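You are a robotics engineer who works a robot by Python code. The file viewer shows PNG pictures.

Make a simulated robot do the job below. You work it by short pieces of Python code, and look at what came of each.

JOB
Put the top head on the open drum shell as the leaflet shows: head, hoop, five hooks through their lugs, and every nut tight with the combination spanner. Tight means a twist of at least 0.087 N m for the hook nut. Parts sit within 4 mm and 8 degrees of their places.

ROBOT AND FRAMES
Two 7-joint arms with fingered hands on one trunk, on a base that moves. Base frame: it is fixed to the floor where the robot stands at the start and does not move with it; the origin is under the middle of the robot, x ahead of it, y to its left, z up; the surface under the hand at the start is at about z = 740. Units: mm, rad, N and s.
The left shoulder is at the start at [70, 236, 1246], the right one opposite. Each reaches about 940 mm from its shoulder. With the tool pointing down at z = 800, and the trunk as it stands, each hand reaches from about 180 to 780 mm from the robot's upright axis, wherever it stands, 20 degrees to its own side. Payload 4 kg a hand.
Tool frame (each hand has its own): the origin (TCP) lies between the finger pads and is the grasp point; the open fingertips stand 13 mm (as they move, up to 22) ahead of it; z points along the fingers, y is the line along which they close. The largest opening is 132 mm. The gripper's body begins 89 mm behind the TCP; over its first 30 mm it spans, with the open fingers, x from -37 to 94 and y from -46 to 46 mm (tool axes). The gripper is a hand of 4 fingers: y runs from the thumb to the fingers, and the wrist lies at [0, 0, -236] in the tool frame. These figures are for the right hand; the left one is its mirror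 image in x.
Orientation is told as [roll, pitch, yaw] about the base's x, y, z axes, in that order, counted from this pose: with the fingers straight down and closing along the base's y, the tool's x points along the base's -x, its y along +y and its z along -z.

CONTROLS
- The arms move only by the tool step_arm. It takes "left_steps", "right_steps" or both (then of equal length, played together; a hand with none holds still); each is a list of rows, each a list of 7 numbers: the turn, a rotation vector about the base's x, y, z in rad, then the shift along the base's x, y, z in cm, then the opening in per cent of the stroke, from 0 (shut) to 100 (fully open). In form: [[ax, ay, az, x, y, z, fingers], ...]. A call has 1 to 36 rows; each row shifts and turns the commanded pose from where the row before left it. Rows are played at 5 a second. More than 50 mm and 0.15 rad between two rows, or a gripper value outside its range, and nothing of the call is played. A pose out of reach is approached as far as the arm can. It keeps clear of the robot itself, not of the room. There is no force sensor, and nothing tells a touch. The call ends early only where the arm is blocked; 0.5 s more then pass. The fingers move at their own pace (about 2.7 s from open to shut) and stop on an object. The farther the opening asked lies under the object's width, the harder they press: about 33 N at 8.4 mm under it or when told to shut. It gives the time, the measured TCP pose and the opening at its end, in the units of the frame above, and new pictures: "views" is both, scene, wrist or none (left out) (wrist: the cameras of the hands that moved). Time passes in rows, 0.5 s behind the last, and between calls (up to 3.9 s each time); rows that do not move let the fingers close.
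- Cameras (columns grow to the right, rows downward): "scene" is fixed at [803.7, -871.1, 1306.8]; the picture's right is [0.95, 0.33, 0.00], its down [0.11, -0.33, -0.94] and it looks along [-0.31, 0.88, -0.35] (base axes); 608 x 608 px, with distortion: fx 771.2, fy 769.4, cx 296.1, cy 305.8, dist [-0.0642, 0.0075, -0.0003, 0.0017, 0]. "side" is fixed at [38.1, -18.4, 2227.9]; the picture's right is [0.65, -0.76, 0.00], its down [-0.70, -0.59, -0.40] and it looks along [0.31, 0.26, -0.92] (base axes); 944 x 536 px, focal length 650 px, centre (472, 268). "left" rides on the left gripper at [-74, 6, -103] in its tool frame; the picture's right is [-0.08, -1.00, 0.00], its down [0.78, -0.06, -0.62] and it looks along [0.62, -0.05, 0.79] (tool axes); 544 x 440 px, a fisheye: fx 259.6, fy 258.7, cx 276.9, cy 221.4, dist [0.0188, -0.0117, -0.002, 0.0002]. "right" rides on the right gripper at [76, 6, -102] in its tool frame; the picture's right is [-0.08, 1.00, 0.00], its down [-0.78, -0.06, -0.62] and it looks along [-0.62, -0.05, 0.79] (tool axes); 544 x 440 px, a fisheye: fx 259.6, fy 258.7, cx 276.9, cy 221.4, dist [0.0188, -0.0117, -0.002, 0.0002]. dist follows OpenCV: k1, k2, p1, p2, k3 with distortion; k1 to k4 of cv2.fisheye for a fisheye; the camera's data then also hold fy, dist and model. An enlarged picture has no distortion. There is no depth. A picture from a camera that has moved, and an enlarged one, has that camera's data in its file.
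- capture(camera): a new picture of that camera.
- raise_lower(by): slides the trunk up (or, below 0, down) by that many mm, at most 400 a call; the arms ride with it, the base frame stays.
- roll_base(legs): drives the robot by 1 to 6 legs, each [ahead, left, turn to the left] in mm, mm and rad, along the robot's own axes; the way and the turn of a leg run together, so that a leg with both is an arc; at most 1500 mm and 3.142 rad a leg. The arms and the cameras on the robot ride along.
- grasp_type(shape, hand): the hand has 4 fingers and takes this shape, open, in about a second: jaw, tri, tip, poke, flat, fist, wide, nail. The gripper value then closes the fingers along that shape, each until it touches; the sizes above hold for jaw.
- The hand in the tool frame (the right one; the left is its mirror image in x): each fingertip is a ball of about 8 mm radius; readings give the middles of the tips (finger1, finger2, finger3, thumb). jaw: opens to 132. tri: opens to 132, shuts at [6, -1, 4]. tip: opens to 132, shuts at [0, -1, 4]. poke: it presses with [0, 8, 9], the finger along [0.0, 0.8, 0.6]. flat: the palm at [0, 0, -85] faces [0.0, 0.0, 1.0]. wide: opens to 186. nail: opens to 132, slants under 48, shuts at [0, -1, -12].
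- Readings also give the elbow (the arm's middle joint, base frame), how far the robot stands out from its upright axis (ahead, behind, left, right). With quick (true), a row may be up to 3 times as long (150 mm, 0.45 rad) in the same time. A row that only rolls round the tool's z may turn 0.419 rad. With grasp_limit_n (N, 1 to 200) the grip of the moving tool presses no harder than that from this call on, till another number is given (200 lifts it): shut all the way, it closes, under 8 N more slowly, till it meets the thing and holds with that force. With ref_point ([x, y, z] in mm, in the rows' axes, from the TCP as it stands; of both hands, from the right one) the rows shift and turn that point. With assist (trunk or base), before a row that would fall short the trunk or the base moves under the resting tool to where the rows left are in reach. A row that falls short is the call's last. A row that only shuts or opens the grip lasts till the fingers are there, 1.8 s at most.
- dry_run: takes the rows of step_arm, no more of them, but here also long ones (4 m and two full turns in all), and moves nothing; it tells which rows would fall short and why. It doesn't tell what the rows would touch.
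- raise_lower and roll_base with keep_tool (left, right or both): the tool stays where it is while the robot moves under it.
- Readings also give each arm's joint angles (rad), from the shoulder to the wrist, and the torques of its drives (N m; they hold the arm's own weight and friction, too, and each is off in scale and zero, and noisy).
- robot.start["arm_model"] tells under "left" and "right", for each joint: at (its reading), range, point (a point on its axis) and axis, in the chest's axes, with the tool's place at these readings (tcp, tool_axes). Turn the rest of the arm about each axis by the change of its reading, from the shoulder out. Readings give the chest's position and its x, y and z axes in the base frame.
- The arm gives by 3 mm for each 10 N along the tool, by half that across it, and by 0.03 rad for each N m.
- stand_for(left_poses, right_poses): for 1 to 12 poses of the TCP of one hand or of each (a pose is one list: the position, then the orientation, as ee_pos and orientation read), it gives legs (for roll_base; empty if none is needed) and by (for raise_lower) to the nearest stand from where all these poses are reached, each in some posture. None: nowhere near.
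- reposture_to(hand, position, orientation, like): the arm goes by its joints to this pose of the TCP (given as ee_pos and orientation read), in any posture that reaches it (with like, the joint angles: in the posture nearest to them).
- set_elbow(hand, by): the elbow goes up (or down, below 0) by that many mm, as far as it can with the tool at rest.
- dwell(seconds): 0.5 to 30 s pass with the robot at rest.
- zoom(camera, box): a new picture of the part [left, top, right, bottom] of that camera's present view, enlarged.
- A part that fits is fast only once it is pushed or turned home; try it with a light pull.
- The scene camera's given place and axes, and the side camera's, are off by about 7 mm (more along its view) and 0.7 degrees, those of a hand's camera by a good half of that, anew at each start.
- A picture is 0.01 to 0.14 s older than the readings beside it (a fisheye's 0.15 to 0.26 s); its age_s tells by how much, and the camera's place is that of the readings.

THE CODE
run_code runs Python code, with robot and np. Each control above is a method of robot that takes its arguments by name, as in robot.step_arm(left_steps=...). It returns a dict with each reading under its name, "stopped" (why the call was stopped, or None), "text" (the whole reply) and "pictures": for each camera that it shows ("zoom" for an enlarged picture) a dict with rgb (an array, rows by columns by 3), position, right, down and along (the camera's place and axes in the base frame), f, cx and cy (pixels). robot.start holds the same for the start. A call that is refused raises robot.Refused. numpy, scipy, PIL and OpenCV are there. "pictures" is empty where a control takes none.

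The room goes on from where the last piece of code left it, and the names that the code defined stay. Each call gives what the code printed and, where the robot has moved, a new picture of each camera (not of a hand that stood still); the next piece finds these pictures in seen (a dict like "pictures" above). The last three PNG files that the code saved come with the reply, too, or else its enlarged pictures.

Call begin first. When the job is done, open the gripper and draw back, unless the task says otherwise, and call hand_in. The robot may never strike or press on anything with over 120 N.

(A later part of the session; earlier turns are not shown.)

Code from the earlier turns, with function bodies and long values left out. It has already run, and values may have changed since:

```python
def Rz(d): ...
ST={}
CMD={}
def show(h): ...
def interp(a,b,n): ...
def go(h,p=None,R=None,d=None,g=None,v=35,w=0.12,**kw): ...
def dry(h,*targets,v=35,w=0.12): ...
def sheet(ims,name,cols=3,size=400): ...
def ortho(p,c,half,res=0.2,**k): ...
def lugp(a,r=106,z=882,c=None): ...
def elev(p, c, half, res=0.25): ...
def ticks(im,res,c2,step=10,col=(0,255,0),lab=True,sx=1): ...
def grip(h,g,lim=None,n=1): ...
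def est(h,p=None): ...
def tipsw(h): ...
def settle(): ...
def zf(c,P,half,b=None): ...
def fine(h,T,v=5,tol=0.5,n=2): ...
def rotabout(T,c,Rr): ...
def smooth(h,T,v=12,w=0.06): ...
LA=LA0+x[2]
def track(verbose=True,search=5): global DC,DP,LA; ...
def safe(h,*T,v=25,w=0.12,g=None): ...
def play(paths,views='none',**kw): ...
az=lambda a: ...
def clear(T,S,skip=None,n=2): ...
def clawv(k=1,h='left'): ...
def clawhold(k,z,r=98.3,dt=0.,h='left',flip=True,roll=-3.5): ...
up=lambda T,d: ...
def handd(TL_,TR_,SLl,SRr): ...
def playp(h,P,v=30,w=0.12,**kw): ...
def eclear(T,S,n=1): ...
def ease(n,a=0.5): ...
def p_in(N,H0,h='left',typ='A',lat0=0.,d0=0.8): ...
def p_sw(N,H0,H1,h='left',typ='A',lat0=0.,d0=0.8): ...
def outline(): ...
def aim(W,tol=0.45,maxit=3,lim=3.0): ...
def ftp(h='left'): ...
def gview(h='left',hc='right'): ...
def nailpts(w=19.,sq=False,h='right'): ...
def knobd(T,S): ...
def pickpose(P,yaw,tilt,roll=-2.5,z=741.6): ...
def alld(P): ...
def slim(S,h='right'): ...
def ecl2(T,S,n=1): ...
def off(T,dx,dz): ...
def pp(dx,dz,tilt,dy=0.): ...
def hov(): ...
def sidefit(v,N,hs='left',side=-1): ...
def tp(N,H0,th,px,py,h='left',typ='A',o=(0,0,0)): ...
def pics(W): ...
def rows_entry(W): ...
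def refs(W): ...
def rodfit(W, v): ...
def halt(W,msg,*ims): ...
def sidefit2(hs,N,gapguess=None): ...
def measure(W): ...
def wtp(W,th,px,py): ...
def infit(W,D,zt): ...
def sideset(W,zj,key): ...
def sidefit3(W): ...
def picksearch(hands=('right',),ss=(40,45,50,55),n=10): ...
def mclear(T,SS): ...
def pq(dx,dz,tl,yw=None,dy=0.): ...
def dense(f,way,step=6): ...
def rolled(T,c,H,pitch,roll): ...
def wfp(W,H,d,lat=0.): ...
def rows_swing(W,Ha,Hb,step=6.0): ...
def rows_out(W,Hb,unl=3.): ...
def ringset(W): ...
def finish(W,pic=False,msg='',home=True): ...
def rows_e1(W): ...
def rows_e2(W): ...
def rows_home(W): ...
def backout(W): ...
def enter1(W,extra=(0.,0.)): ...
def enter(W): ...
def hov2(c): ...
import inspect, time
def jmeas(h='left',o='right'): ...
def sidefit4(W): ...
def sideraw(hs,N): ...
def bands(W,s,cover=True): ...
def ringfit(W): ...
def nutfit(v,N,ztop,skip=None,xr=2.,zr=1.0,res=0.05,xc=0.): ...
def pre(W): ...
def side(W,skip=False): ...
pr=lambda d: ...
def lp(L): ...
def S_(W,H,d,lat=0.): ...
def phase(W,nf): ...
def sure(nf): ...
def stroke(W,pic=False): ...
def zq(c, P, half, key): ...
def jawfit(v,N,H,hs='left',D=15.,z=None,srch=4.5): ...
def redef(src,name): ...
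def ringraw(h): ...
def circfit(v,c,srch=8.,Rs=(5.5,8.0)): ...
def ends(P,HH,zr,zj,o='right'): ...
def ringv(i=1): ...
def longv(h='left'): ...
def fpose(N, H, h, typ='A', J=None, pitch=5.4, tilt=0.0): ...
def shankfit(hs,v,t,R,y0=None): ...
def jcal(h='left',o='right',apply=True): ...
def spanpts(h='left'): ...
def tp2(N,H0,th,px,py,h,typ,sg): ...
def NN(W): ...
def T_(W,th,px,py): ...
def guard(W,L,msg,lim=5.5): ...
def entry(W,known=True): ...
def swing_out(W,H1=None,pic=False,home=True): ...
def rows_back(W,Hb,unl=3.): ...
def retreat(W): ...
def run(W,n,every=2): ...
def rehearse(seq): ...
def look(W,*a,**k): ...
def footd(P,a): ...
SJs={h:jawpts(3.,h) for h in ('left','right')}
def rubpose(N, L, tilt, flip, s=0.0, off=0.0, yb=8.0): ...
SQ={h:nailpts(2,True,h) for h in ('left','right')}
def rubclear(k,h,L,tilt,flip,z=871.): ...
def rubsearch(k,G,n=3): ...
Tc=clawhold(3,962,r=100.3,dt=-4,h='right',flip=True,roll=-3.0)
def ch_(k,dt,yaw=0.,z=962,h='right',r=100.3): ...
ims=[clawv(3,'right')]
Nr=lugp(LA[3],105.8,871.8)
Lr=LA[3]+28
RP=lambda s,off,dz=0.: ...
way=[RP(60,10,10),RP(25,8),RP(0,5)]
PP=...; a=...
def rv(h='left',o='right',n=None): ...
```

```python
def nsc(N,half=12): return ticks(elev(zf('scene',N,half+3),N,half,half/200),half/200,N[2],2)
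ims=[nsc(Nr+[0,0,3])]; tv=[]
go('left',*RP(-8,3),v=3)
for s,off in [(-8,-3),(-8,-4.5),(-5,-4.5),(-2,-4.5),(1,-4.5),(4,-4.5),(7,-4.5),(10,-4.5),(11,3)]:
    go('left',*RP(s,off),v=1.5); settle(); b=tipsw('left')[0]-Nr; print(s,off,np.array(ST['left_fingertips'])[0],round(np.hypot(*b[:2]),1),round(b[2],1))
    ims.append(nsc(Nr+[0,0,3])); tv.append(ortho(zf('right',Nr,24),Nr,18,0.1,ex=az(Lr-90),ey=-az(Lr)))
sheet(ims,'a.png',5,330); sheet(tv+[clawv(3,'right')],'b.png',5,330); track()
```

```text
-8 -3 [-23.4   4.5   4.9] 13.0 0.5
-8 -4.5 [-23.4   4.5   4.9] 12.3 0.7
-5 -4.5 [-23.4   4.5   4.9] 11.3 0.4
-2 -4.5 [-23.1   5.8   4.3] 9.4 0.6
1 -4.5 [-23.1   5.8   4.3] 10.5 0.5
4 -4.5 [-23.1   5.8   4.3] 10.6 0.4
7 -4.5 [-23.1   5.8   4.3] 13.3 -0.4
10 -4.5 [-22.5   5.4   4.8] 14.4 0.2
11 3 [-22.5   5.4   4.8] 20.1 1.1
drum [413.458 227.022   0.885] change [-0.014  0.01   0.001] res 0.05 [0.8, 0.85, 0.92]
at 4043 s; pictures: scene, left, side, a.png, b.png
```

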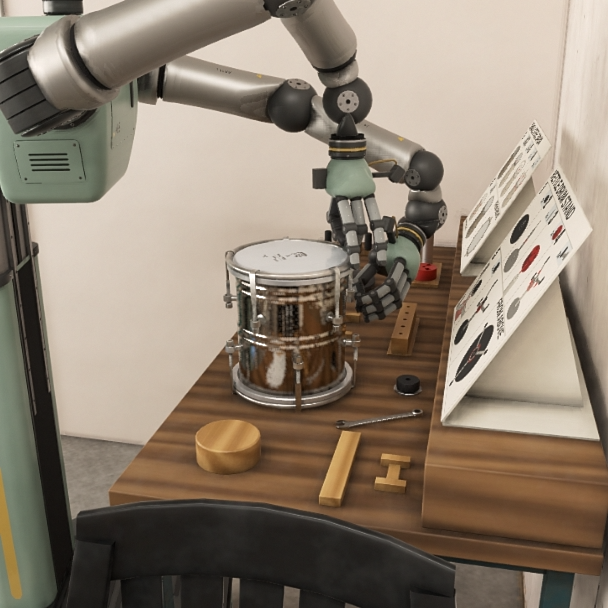

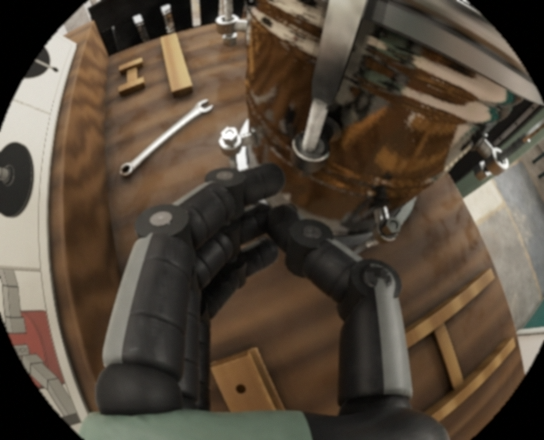

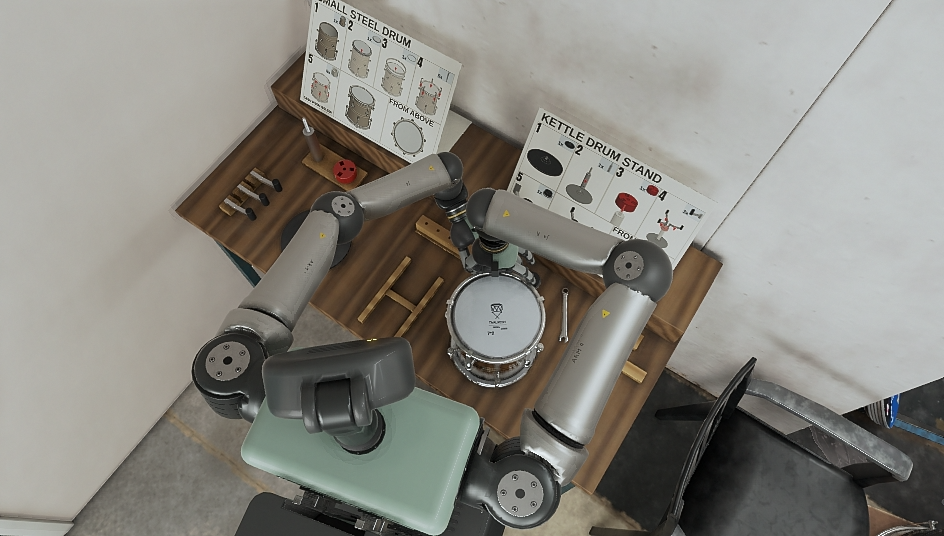

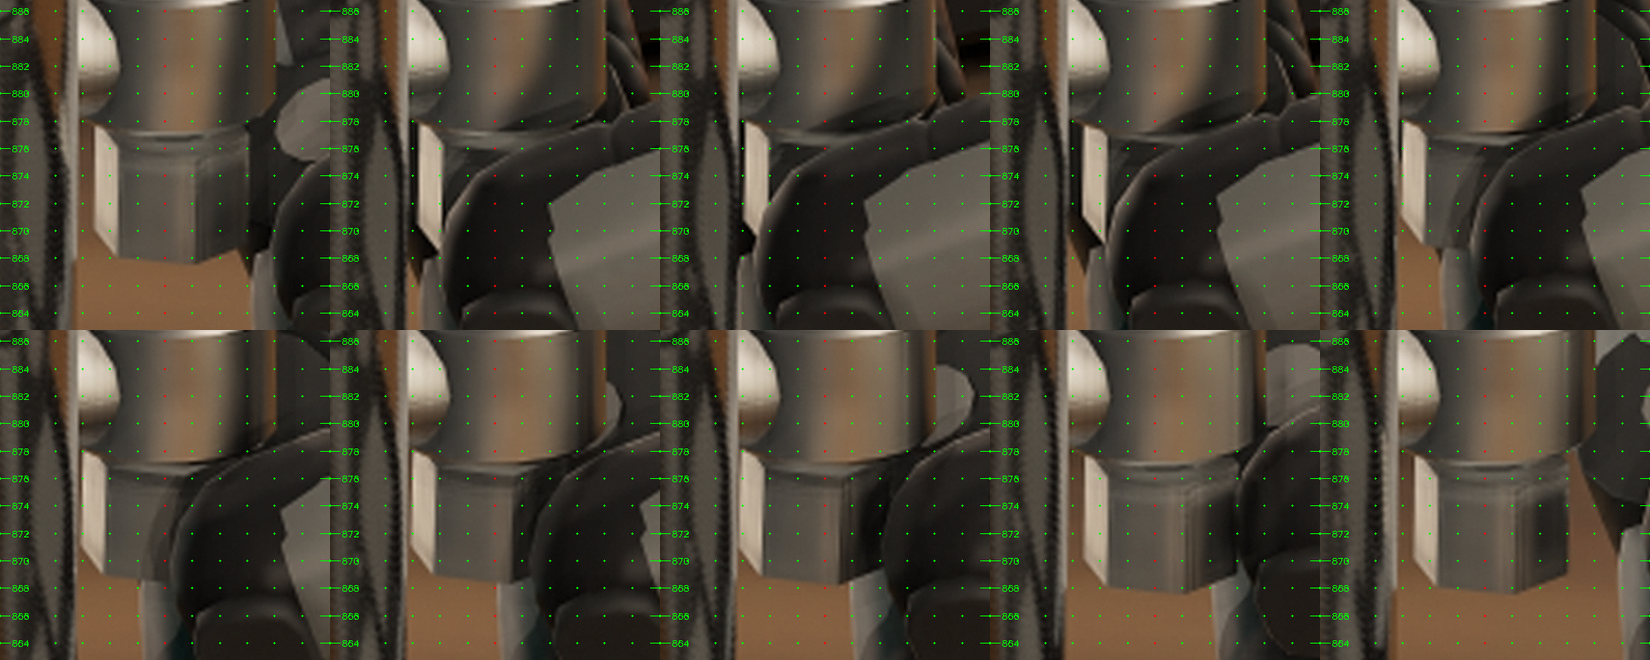

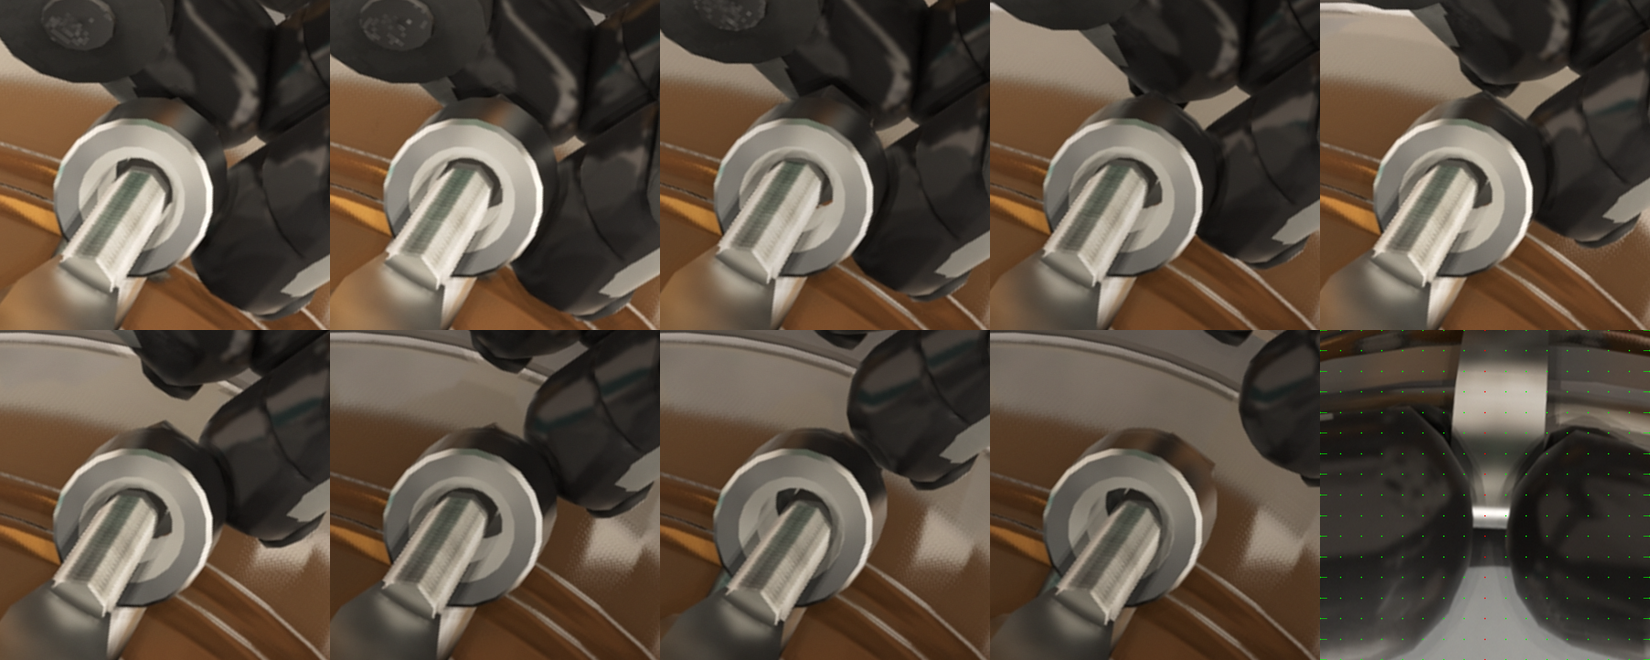

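```python
def rubtest(seq):
    ims=[]; tv=[]
    for s,off in seq:
        go('left',*RP(s,off),v=2); settle(); b=tipsw('left')[0]-Nr; print(s,off,np.array(ST['left_fingertips'])[0],round(np.hypot(*b[:2]),1),round(b[2],1))
        ims.append(nsc(Nr+[0,0,3])); tv.append(ortho(zf('right',Nr,24),Nr,18,0.1,ex=az(Lr-90),ey=-az(Lr)))
    sheet(ims,'a.png',4,350); sheet(tv[:-1]+[clawv(3,'right')],'b.png',4,350); track()
playp('left',[RP(0,3),RP(-7,2),RP(-7,-4)],v=4)
rubtest([(-7,-8),(-4,-8),(-1,-8),(2,-8),(5,-8),(8,-8),(11,-8),(13,2)])
```

```text
-7 -8 [-22.8   5.7   4.7] 10.8 -0.2
-4 -8 [-23.2   7.4   5.3] 10.9 0.5
-1 -8 [-23.3   8.1   5.6] 11.0 0.2
2 -8 [-22.6   8.5   5.1] 10.2 -0.9
5 -8 [-22.6   8.5   5.1] 12.0 -1.0
8 -8 [-22.6   8.5   5.1] 11.4 -0.5
11 -8 [-23.5   6.6   4.8] 13.4 0.1
13 2 [-22.4   4.7   5.8] 20.7 -1.2
drum [413.442 227.04    0.897] change [-0.016  0.018  0.013] res 0.05 [0.8, 0.85, 0.93]
at 4055 s; pictures: scene, side, a.png, b.png
```

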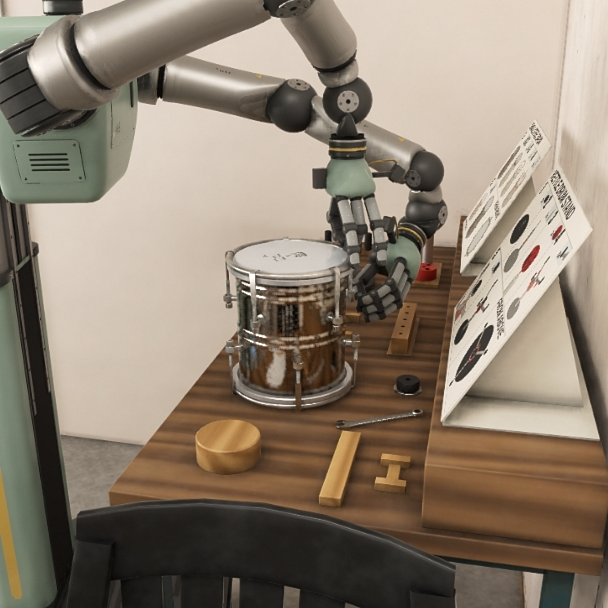

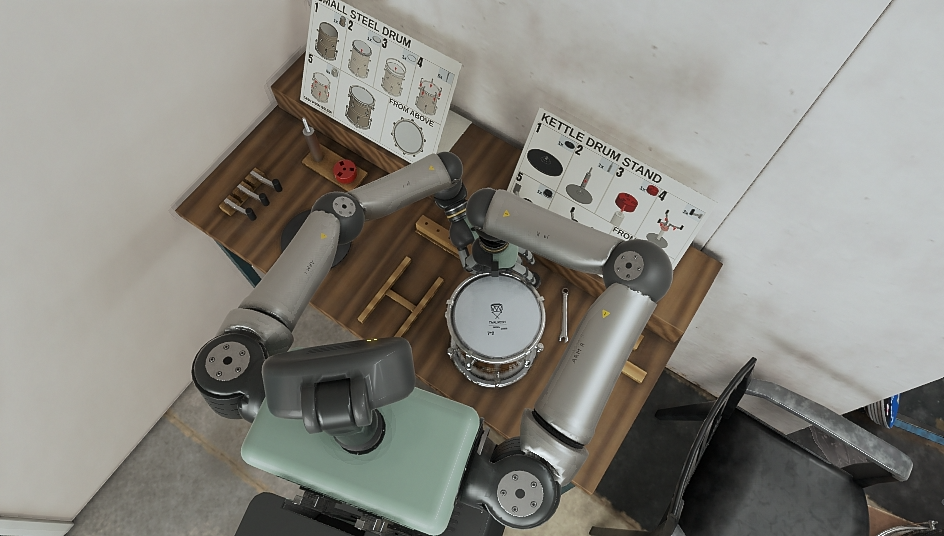

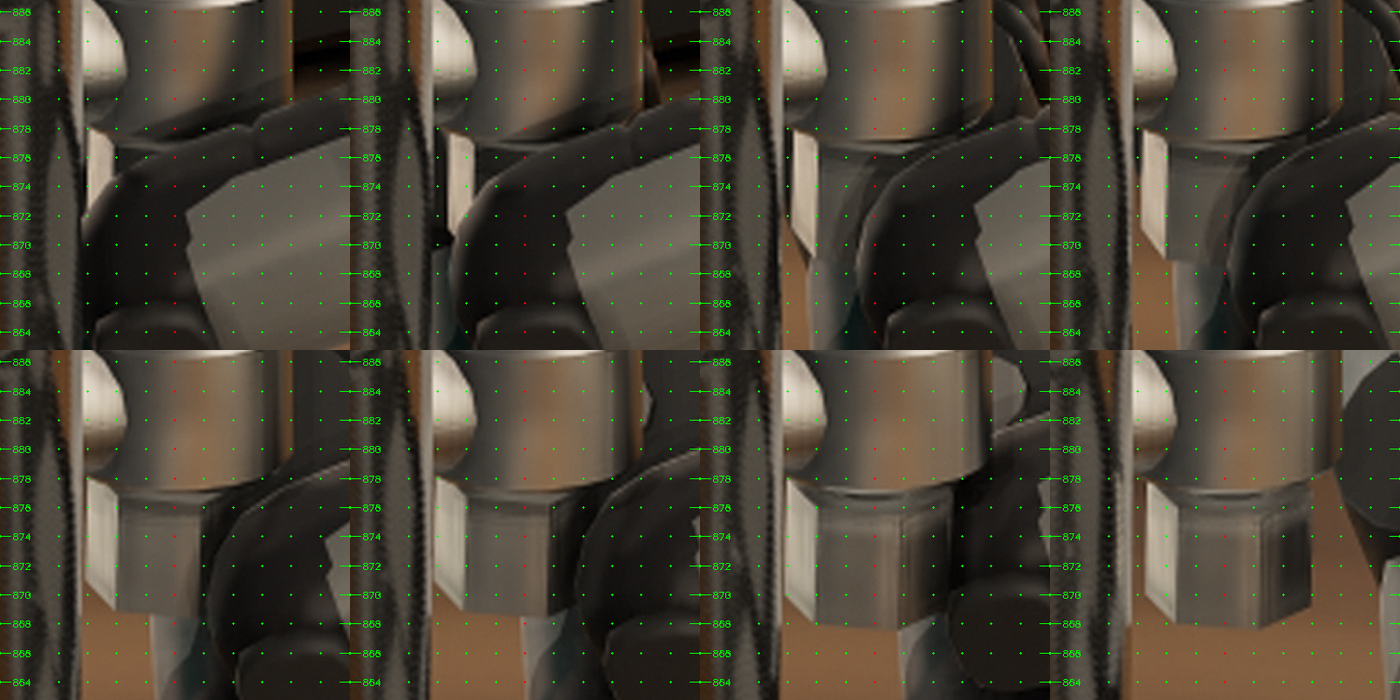

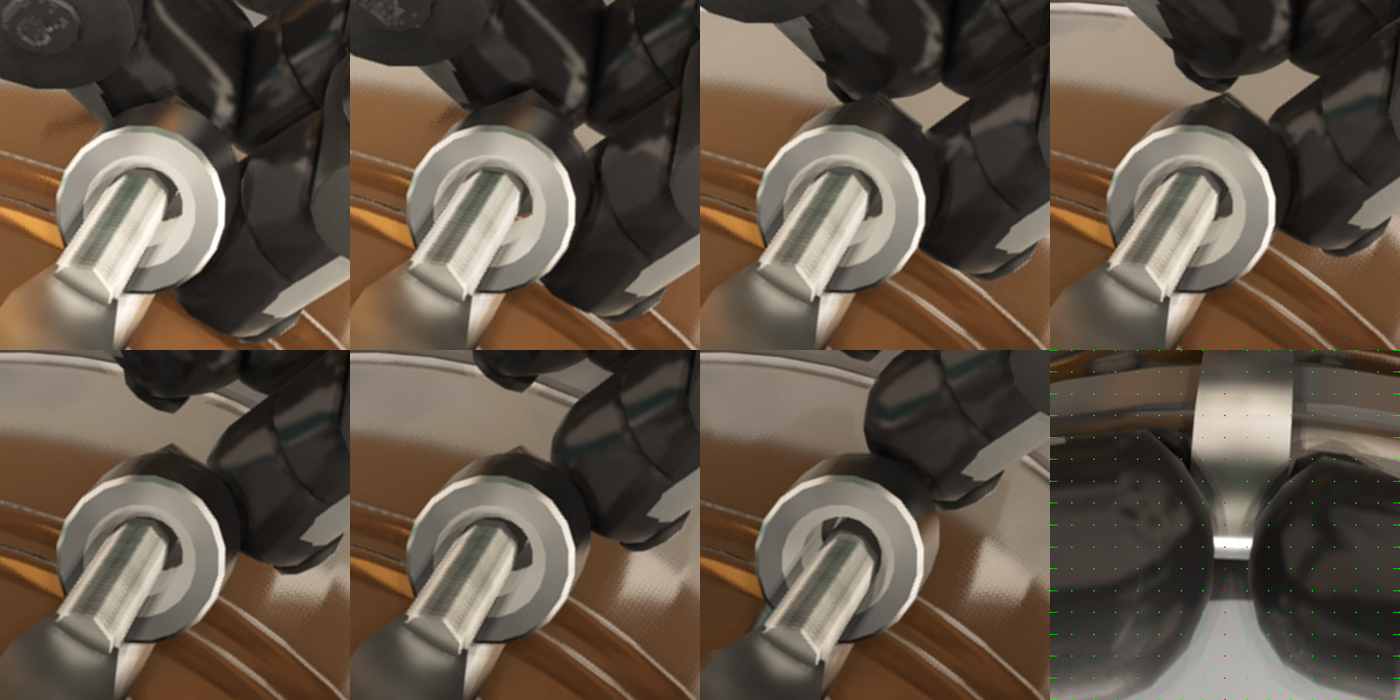

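```python
Nr=Nr+[0,0,-1.3]; print(clear(RP(-5,-12),SJs['left'],skip=3,n=3))
playp('left',[RP(0,3),RP(-6,2),RP(-6,-5)],v=4)
rubtest([(-6,-12),(-3,-12),(0,-12),(3,-12),(6,-12),(9,-12),(12,-11),(14,2)])
```

```text
[(5.0, 'bead', 63), (7.0, 'boss3', 48), (7.5, 'shell', 63)]
-6 -12 [-22.9   7.8   6.3] 9.9 -1.1
-3 -12 [-22.9   9.3   5.9] 9.5 -0.6
0 -12 [-22.8  10.    7.5] 9.2 -1.0
3 -12 [-22.7  10.6   6.6] 9.7 -0.8
6 -12 [-22.7  10.6   6.6] 9.9 -1.9
9 -12 [-23.1  10.2   6.6] 11.1 -0.4
12 -11 [-23.    6.4   5.2] 12.5 -1.4
14 2 [-23.2   4.6   3.9] 20.7 -0.2
drum [413.422 227.089   0.924] change [-0.021  0.049  0.027] res 0.05 [0.79, 0.85, 0.92]
at 4068 s; pictures: scene, side, a.png, b.png
```

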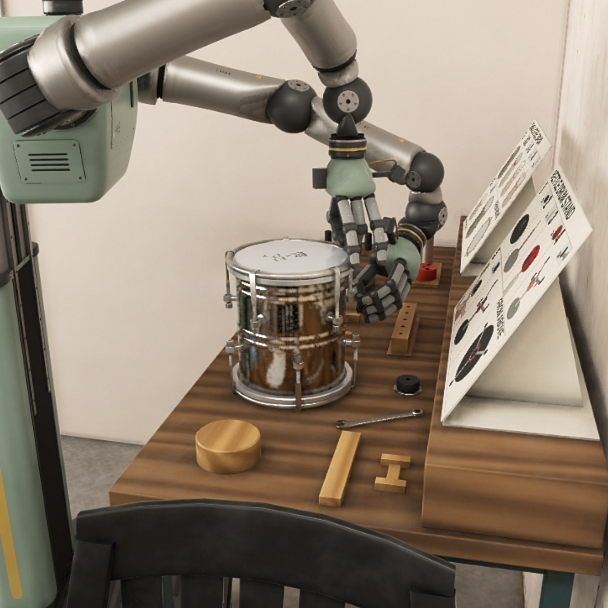

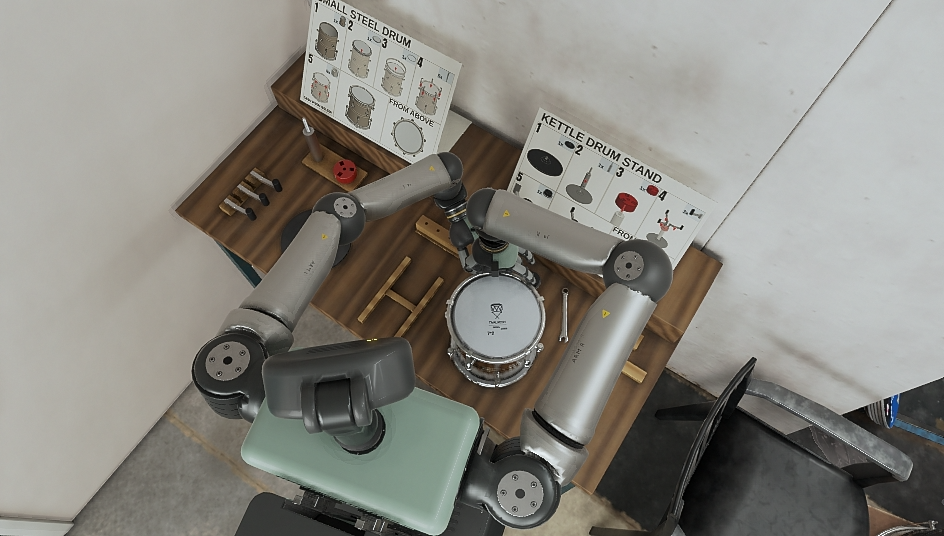

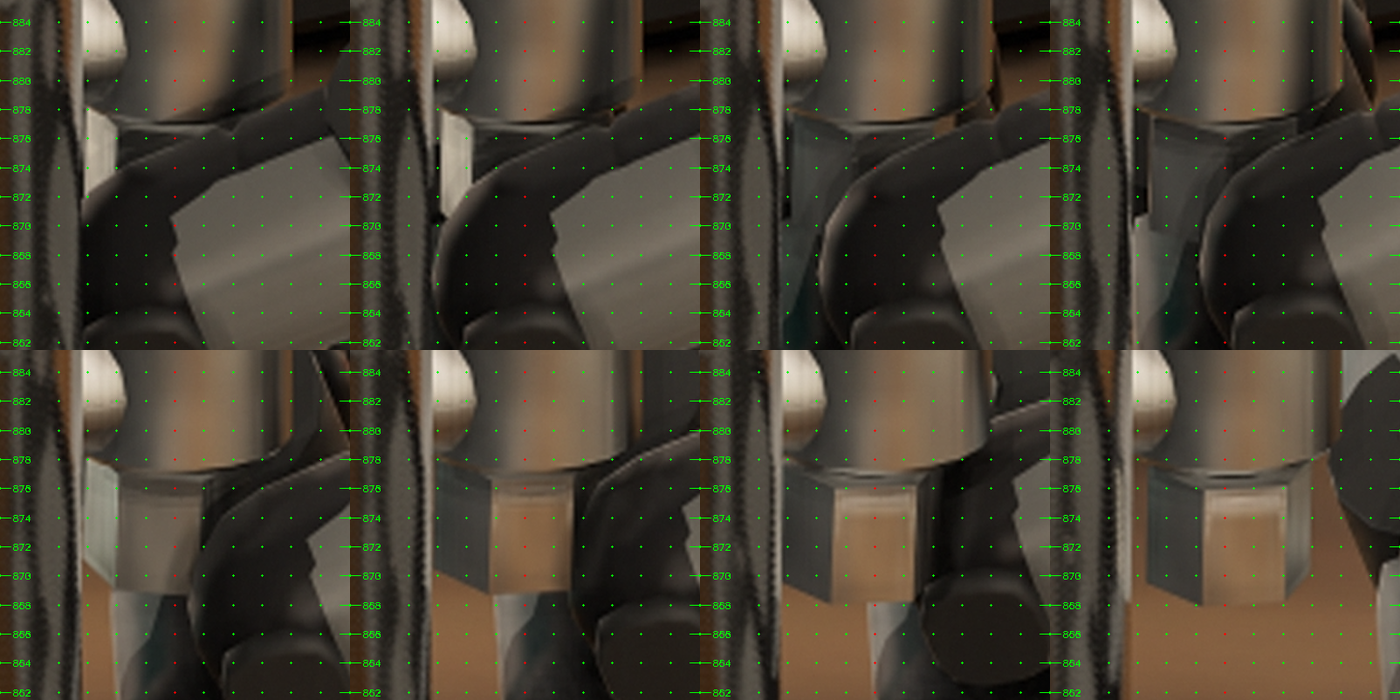

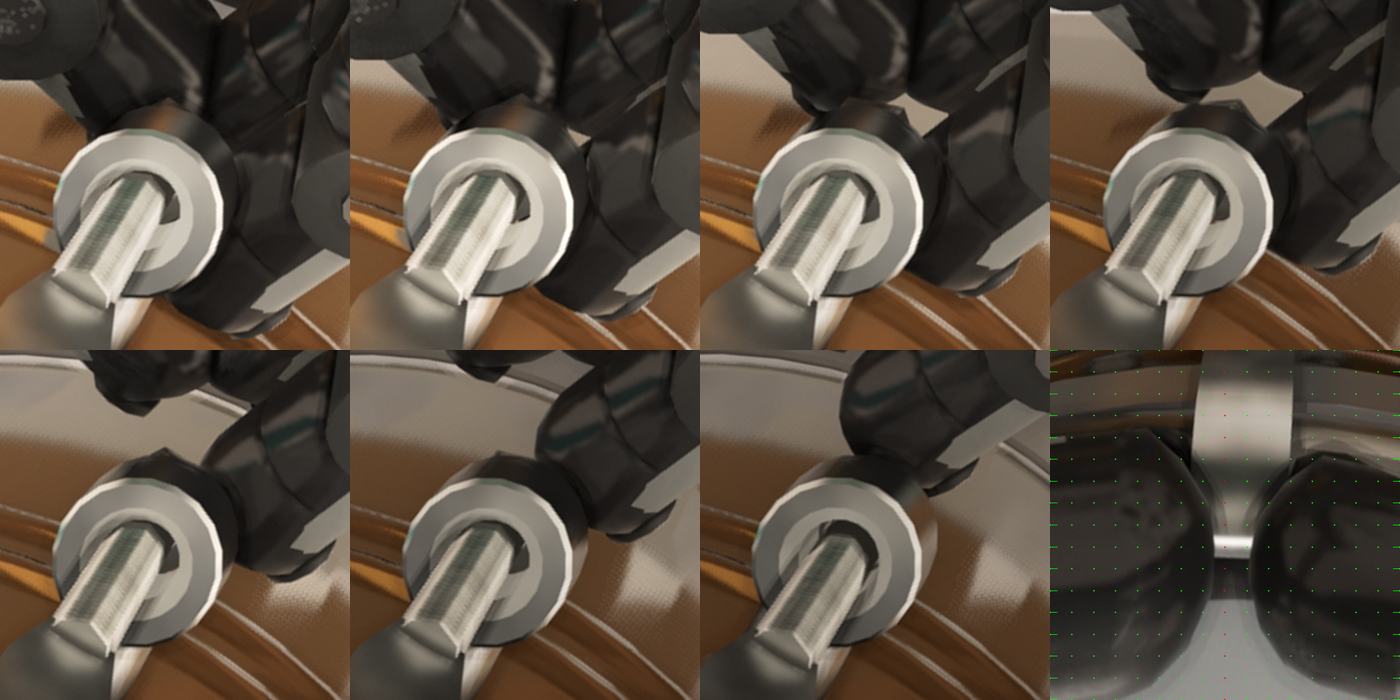

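```python
def rubrows(RP,dep,s0=-7.,s1=13.,step=2.5):
    P=[RP(s1*0.4,2.5),RP(s0+1,2.5),RP(s0-0.5,-2),RP(s0-0.5,-dep*0.6),RP(s0,-dep)]
    P+=[RP(s,-dep) for s in np.arange(s0+step,s1+0.1,step)]+[RP(s1+2,-dep*0.55),RP(s1+2,0)]
    return P
def nsc(N,half=12,c='scene'): return ticks(elev(zf(c,N,half+3),N,half,half/200),half/200,N[2],1)
Nv=Nr+[0,0,4]; ims=[nsc(Nv)]; t0=time.time()
for i in range(6):
    play({'left':rubrows(RP,14.5)}); ims.append(nsc(Nv))
track(); print(time.time()-t0); sheet(ims+[clawv(3,'right')],'a.png',4,400); ftp()
```

```text
drum [413.033 229.028   2.092] change [-0.389  1.938  1.169] res 0.05 [0.72, 0.77, 0.95]
83.29063415527344
left w 0.0 fy [ 4.6  6.6  4.5 -3.7] fz [3.9 4.5 4.8 3.3] fx [-23.2  -0.4  21.7  -0.1]
at 4091 s; pictures: scene, left, side, a.png
```

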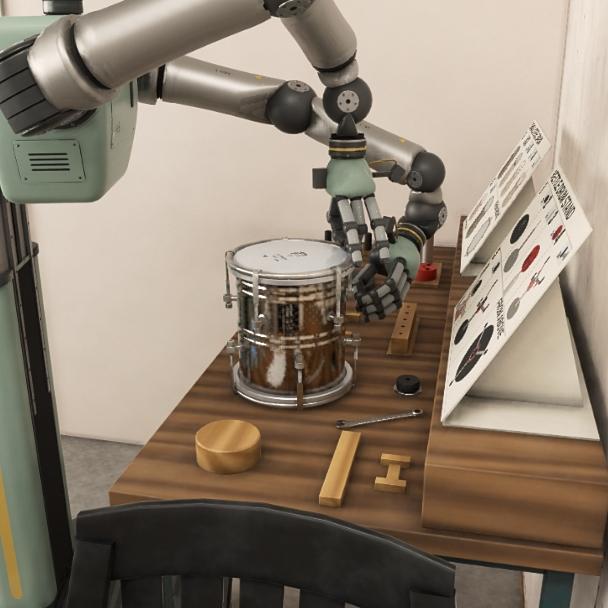

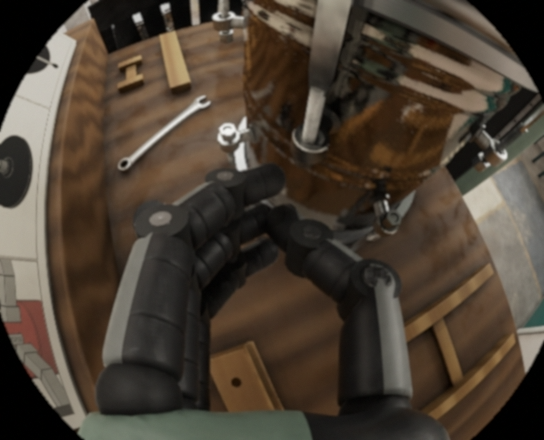

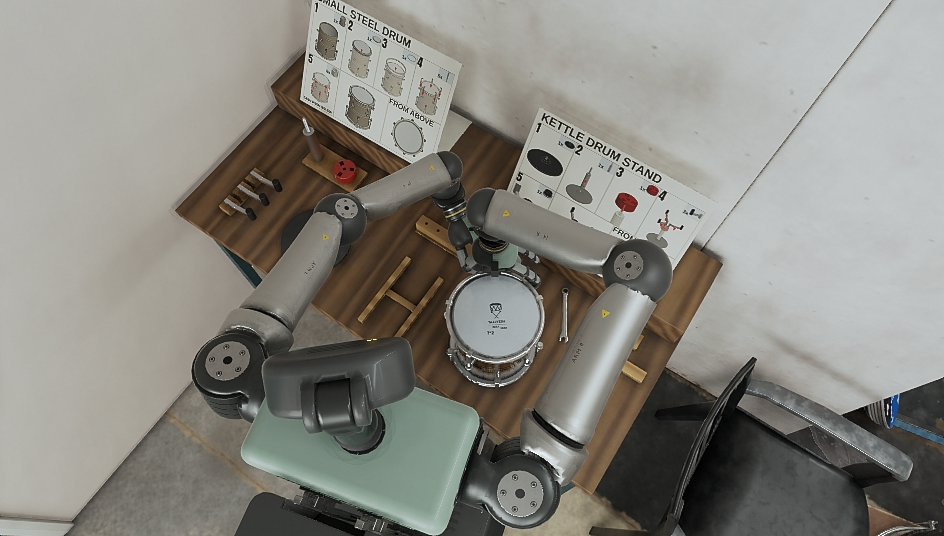

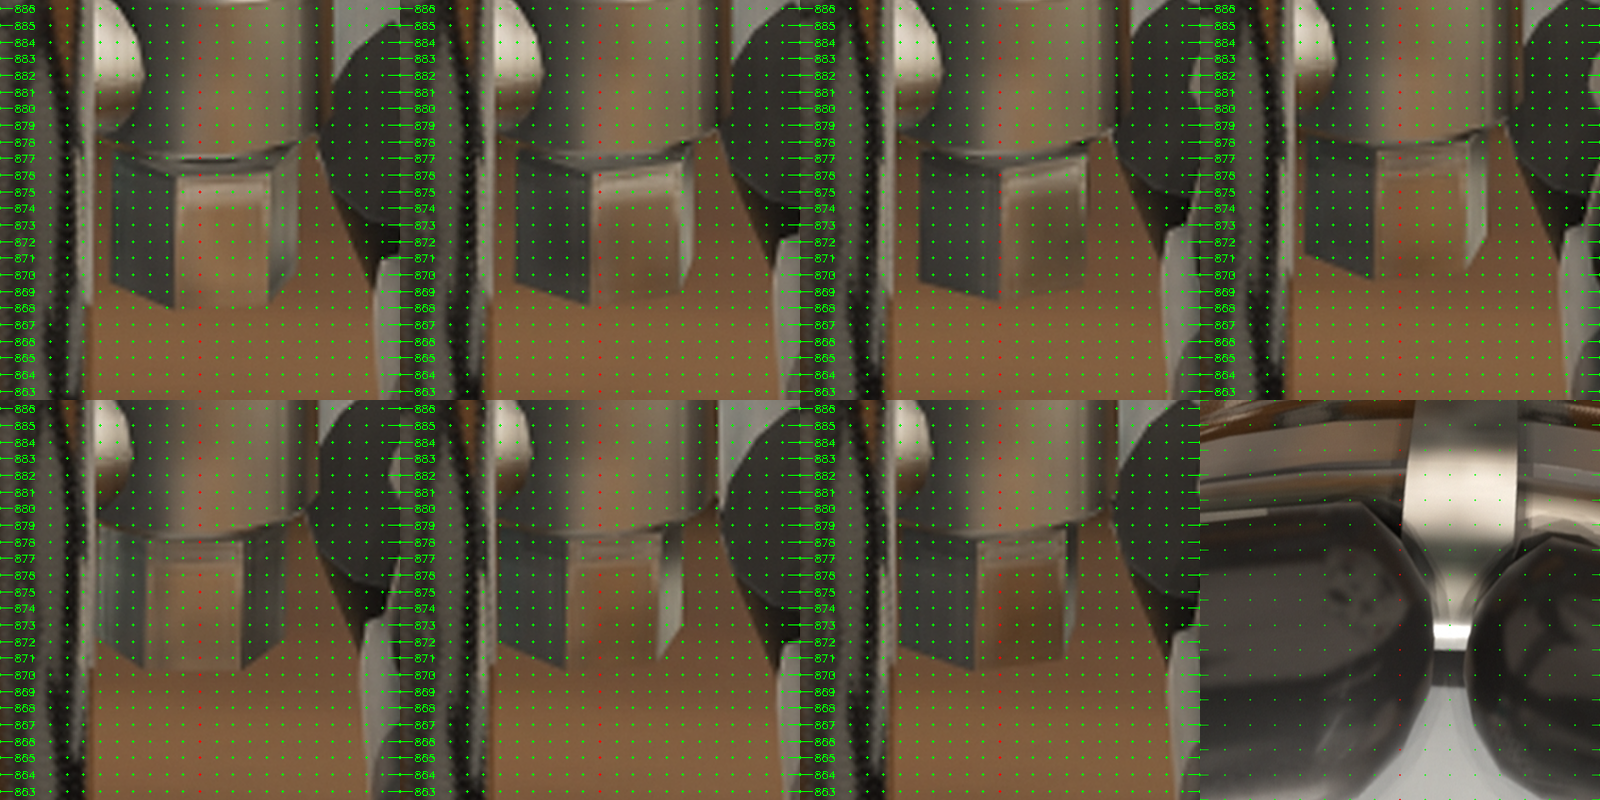

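```python
smooth('right',ch_(3,0.3,-3,z=960.3),v=1); settle(); print(est('right')[0]-CMD['right'][0],tipsw('right')[:,2]); ftp('right'); track()
Nr=lugp(LA[3],105.8,871.2); Nv=Nr+[0,0,4]; ims=[nsc(Nv)]
for i in range(3):
    play({'left':rubrows(RP,13.)}); ims.append(nsc(Nv)); track(); Nr=lugp(LA[3],105.8,871.2)
sheet(ims+[clawv(3,'right'),zf('scene',lugp(LA[3],100,962),22)],'a.png',3,450); ftp()
```

```text
[ 1.301 -4.197  1.181] [966.698 973.012 966.866 972.886]
right w 2.3 fy [ 86.5   7.3  88.1 -12.4] fz [ -1.2 -11.2  -1.2 -12. ] fx [ 23.3   0.  -23.2   0. ]
drum [413.071 229.013   2.088] change [ 0.039 -0.015 -0.005] res 0.08 [0.76, 0.82, 0.95]
drum [413.144 229.143   2.164] change [0.073 0.13  0.077] res 0.08 [0.76, 0.81, 0.92]
drum [413.105 229.164   2.193] change [-0.039  0.021  0.029] res 0.09 [0.75, 0.81, 0.92]
drum [412.993 229.613   2.472] change [-0.111  0.449  0.279] res 0.12 [0.76, 0.79, 0.93]
left w 0.0 fy [ 4.6  9.3  4.5 -3.7] fz [3.9 5.8 4.8 3.3] fx [-23.2  -0.6  21.7  -0.1]
at 4105 s; pictures: scene, right, left, side, a.png
```

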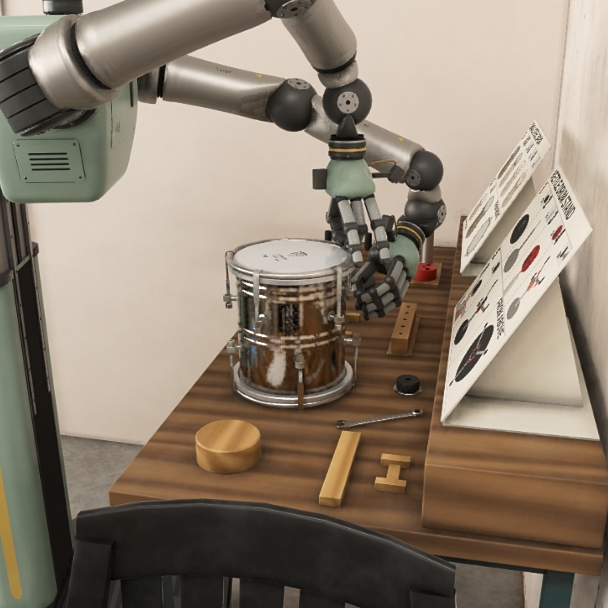

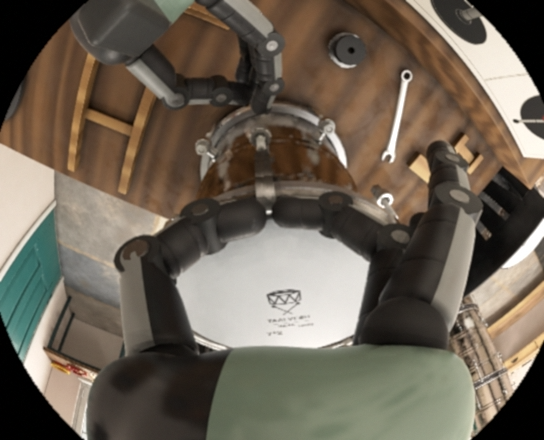

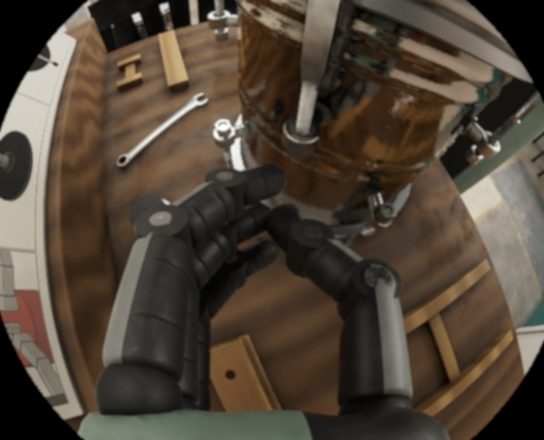

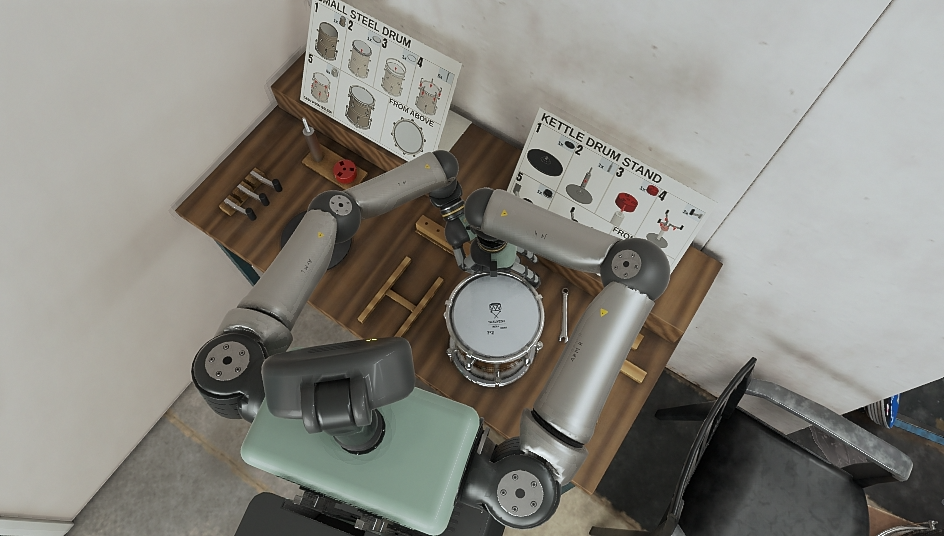

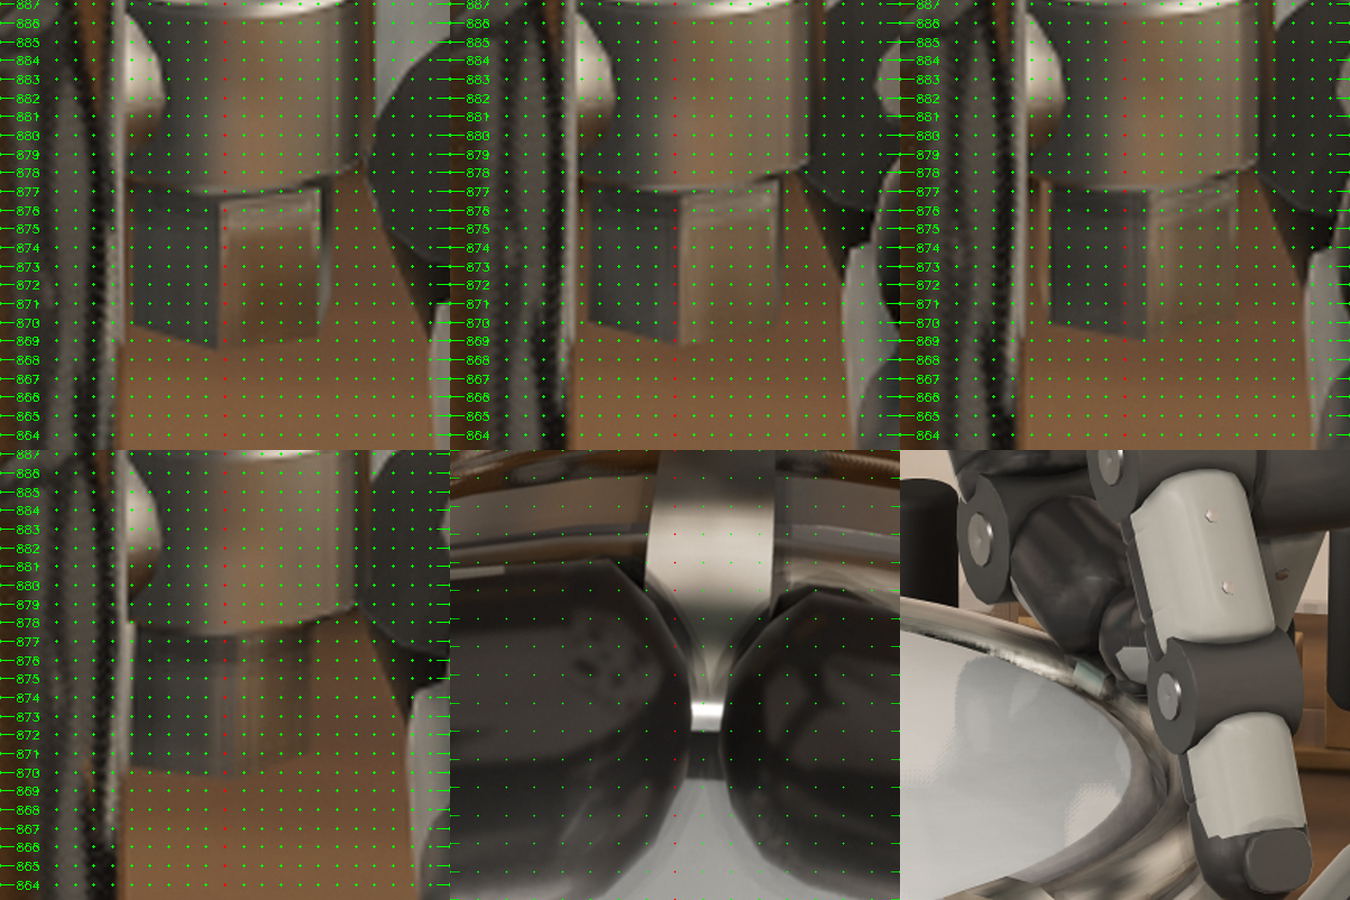

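```python
import inspect, time
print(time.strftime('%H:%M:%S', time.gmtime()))
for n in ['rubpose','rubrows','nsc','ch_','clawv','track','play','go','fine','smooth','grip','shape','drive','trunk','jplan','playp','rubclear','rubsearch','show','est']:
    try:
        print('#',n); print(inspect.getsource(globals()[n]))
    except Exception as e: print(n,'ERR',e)
show()
```

```text
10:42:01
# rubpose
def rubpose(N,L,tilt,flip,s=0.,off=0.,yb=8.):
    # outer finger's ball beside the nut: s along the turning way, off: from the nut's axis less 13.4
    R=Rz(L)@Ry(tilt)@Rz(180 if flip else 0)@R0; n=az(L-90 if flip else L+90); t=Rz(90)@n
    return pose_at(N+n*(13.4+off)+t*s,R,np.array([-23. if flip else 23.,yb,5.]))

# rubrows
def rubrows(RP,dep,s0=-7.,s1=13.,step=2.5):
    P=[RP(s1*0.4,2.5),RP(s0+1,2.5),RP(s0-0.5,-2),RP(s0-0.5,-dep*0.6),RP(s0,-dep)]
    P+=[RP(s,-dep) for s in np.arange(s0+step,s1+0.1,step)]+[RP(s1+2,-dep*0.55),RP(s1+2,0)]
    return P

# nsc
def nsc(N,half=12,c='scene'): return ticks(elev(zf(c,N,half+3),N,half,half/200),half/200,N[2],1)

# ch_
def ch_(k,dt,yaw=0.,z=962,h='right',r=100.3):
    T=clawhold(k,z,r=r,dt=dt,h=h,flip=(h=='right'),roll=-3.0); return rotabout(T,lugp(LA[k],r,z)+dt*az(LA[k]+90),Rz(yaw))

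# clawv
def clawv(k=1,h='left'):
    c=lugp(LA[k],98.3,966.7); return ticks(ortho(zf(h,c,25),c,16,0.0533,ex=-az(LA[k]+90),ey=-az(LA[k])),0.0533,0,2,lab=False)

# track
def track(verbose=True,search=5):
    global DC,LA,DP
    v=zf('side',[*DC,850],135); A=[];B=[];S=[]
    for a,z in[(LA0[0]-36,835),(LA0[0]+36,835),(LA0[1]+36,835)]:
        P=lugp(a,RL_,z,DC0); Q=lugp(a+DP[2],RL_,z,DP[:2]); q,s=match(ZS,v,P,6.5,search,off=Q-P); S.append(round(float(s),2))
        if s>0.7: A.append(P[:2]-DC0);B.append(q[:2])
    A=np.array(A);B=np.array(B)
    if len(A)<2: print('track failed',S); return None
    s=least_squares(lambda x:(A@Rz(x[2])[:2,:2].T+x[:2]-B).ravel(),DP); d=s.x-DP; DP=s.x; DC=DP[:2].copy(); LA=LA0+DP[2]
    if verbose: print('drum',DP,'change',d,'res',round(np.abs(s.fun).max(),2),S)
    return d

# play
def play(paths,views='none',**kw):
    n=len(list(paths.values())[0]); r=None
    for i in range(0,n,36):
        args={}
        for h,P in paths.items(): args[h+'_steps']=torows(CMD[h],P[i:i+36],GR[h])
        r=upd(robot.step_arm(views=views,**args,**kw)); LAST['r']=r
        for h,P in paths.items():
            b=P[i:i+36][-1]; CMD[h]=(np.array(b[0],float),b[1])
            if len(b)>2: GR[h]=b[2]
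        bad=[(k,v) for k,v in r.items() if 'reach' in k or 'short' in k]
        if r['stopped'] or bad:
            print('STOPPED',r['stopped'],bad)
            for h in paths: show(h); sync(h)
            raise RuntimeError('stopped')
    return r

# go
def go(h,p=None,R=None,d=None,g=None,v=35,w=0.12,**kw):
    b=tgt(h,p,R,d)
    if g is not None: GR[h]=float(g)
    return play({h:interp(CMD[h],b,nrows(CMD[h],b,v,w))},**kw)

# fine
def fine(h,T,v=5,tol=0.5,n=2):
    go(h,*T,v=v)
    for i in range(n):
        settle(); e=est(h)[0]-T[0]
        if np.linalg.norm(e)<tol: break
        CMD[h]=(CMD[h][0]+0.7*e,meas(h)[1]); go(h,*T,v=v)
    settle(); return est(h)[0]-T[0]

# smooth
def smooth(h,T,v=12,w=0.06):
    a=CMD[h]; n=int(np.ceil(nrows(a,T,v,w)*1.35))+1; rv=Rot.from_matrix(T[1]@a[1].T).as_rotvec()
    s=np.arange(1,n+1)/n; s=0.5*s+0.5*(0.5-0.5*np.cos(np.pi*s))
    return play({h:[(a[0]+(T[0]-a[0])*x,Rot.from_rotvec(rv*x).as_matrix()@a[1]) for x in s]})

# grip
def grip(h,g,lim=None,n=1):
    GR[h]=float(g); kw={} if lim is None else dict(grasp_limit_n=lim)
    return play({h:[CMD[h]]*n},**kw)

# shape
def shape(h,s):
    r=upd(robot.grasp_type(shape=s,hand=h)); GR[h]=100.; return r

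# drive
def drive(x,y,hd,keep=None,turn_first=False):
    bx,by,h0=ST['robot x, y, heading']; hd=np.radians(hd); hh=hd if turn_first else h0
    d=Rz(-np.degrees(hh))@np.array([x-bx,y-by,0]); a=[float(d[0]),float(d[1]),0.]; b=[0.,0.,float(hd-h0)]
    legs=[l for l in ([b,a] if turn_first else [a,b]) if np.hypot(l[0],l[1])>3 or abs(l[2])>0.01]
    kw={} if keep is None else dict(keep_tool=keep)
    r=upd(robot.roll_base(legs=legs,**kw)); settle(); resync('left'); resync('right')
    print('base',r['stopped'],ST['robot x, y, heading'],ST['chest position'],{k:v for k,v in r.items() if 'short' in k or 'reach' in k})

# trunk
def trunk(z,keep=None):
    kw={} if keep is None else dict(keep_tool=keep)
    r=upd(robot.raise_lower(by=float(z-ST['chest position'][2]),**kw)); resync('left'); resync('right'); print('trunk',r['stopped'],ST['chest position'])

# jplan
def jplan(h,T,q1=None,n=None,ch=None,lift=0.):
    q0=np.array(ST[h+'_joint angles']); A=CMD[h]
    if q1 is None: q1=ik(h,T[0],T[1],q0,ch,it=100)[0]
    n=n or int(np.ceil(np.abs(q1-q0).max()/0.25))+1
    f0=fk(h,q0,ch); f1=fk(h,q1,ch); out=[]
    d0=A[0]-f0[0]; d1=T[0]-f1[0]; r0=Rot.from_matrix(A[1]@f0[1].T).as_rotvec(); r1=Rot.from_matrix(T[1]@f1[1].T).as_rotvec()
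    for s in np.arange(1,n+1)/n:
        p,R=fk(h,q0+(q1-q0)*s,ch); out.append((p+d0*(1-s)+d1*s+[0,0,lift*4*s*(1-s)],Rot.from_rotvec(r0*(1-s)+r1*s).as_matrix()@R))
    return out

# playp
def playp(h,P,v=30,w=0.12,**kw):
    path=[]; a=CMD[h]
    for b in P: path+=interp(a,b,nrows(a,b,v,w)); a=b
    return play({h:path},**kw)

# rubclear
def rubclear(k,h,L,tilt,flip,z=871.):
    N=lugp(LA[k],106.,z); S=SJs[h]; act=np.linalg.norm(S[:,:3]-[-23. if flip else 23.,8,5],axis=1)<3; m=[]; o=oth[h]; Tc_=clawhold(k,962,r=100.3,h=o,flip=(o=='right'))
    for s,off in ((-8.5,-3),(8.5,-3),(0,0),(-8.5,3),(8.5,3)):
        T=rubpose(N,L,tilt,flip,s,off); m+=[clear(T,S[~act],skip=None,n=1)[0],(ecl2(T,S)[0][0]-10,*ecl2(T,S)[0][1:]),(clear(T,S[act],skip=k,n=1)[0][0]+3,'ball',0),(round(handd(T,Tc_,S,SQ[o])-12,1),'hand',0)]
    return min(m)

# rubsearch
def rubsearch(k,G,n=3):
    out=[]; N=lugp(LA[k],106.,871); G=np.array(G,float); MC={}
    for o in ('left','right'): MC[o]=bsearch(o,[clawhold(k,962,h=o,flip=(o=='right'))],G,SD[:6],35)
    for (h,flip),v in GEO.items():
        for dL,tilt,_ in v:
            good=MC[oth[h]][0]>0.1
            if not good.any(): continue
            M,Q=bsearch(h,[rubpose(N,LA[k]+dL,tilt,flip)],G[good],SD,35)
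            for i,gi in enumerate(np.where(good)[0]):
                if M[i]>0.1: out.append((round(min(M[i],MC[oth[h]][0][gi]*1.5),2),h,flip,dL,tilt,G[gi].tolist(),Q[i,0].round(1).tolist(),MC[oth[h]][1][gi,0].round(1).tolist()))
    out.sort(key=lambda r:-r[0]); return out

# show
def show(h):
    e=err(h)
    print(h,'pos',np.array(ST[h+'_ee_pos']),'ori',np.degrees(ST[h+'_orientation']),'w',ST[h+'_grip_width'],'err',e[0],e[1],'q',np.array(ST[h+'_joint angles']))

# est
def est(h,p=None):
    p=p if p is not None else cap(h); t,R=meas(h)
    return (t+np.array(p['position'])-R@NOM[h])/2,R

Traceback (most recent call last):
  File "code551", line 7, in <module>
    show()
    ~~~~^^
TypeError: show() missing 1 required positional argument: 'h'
at 4105 s; pictures: none, as the robot has not moved
```

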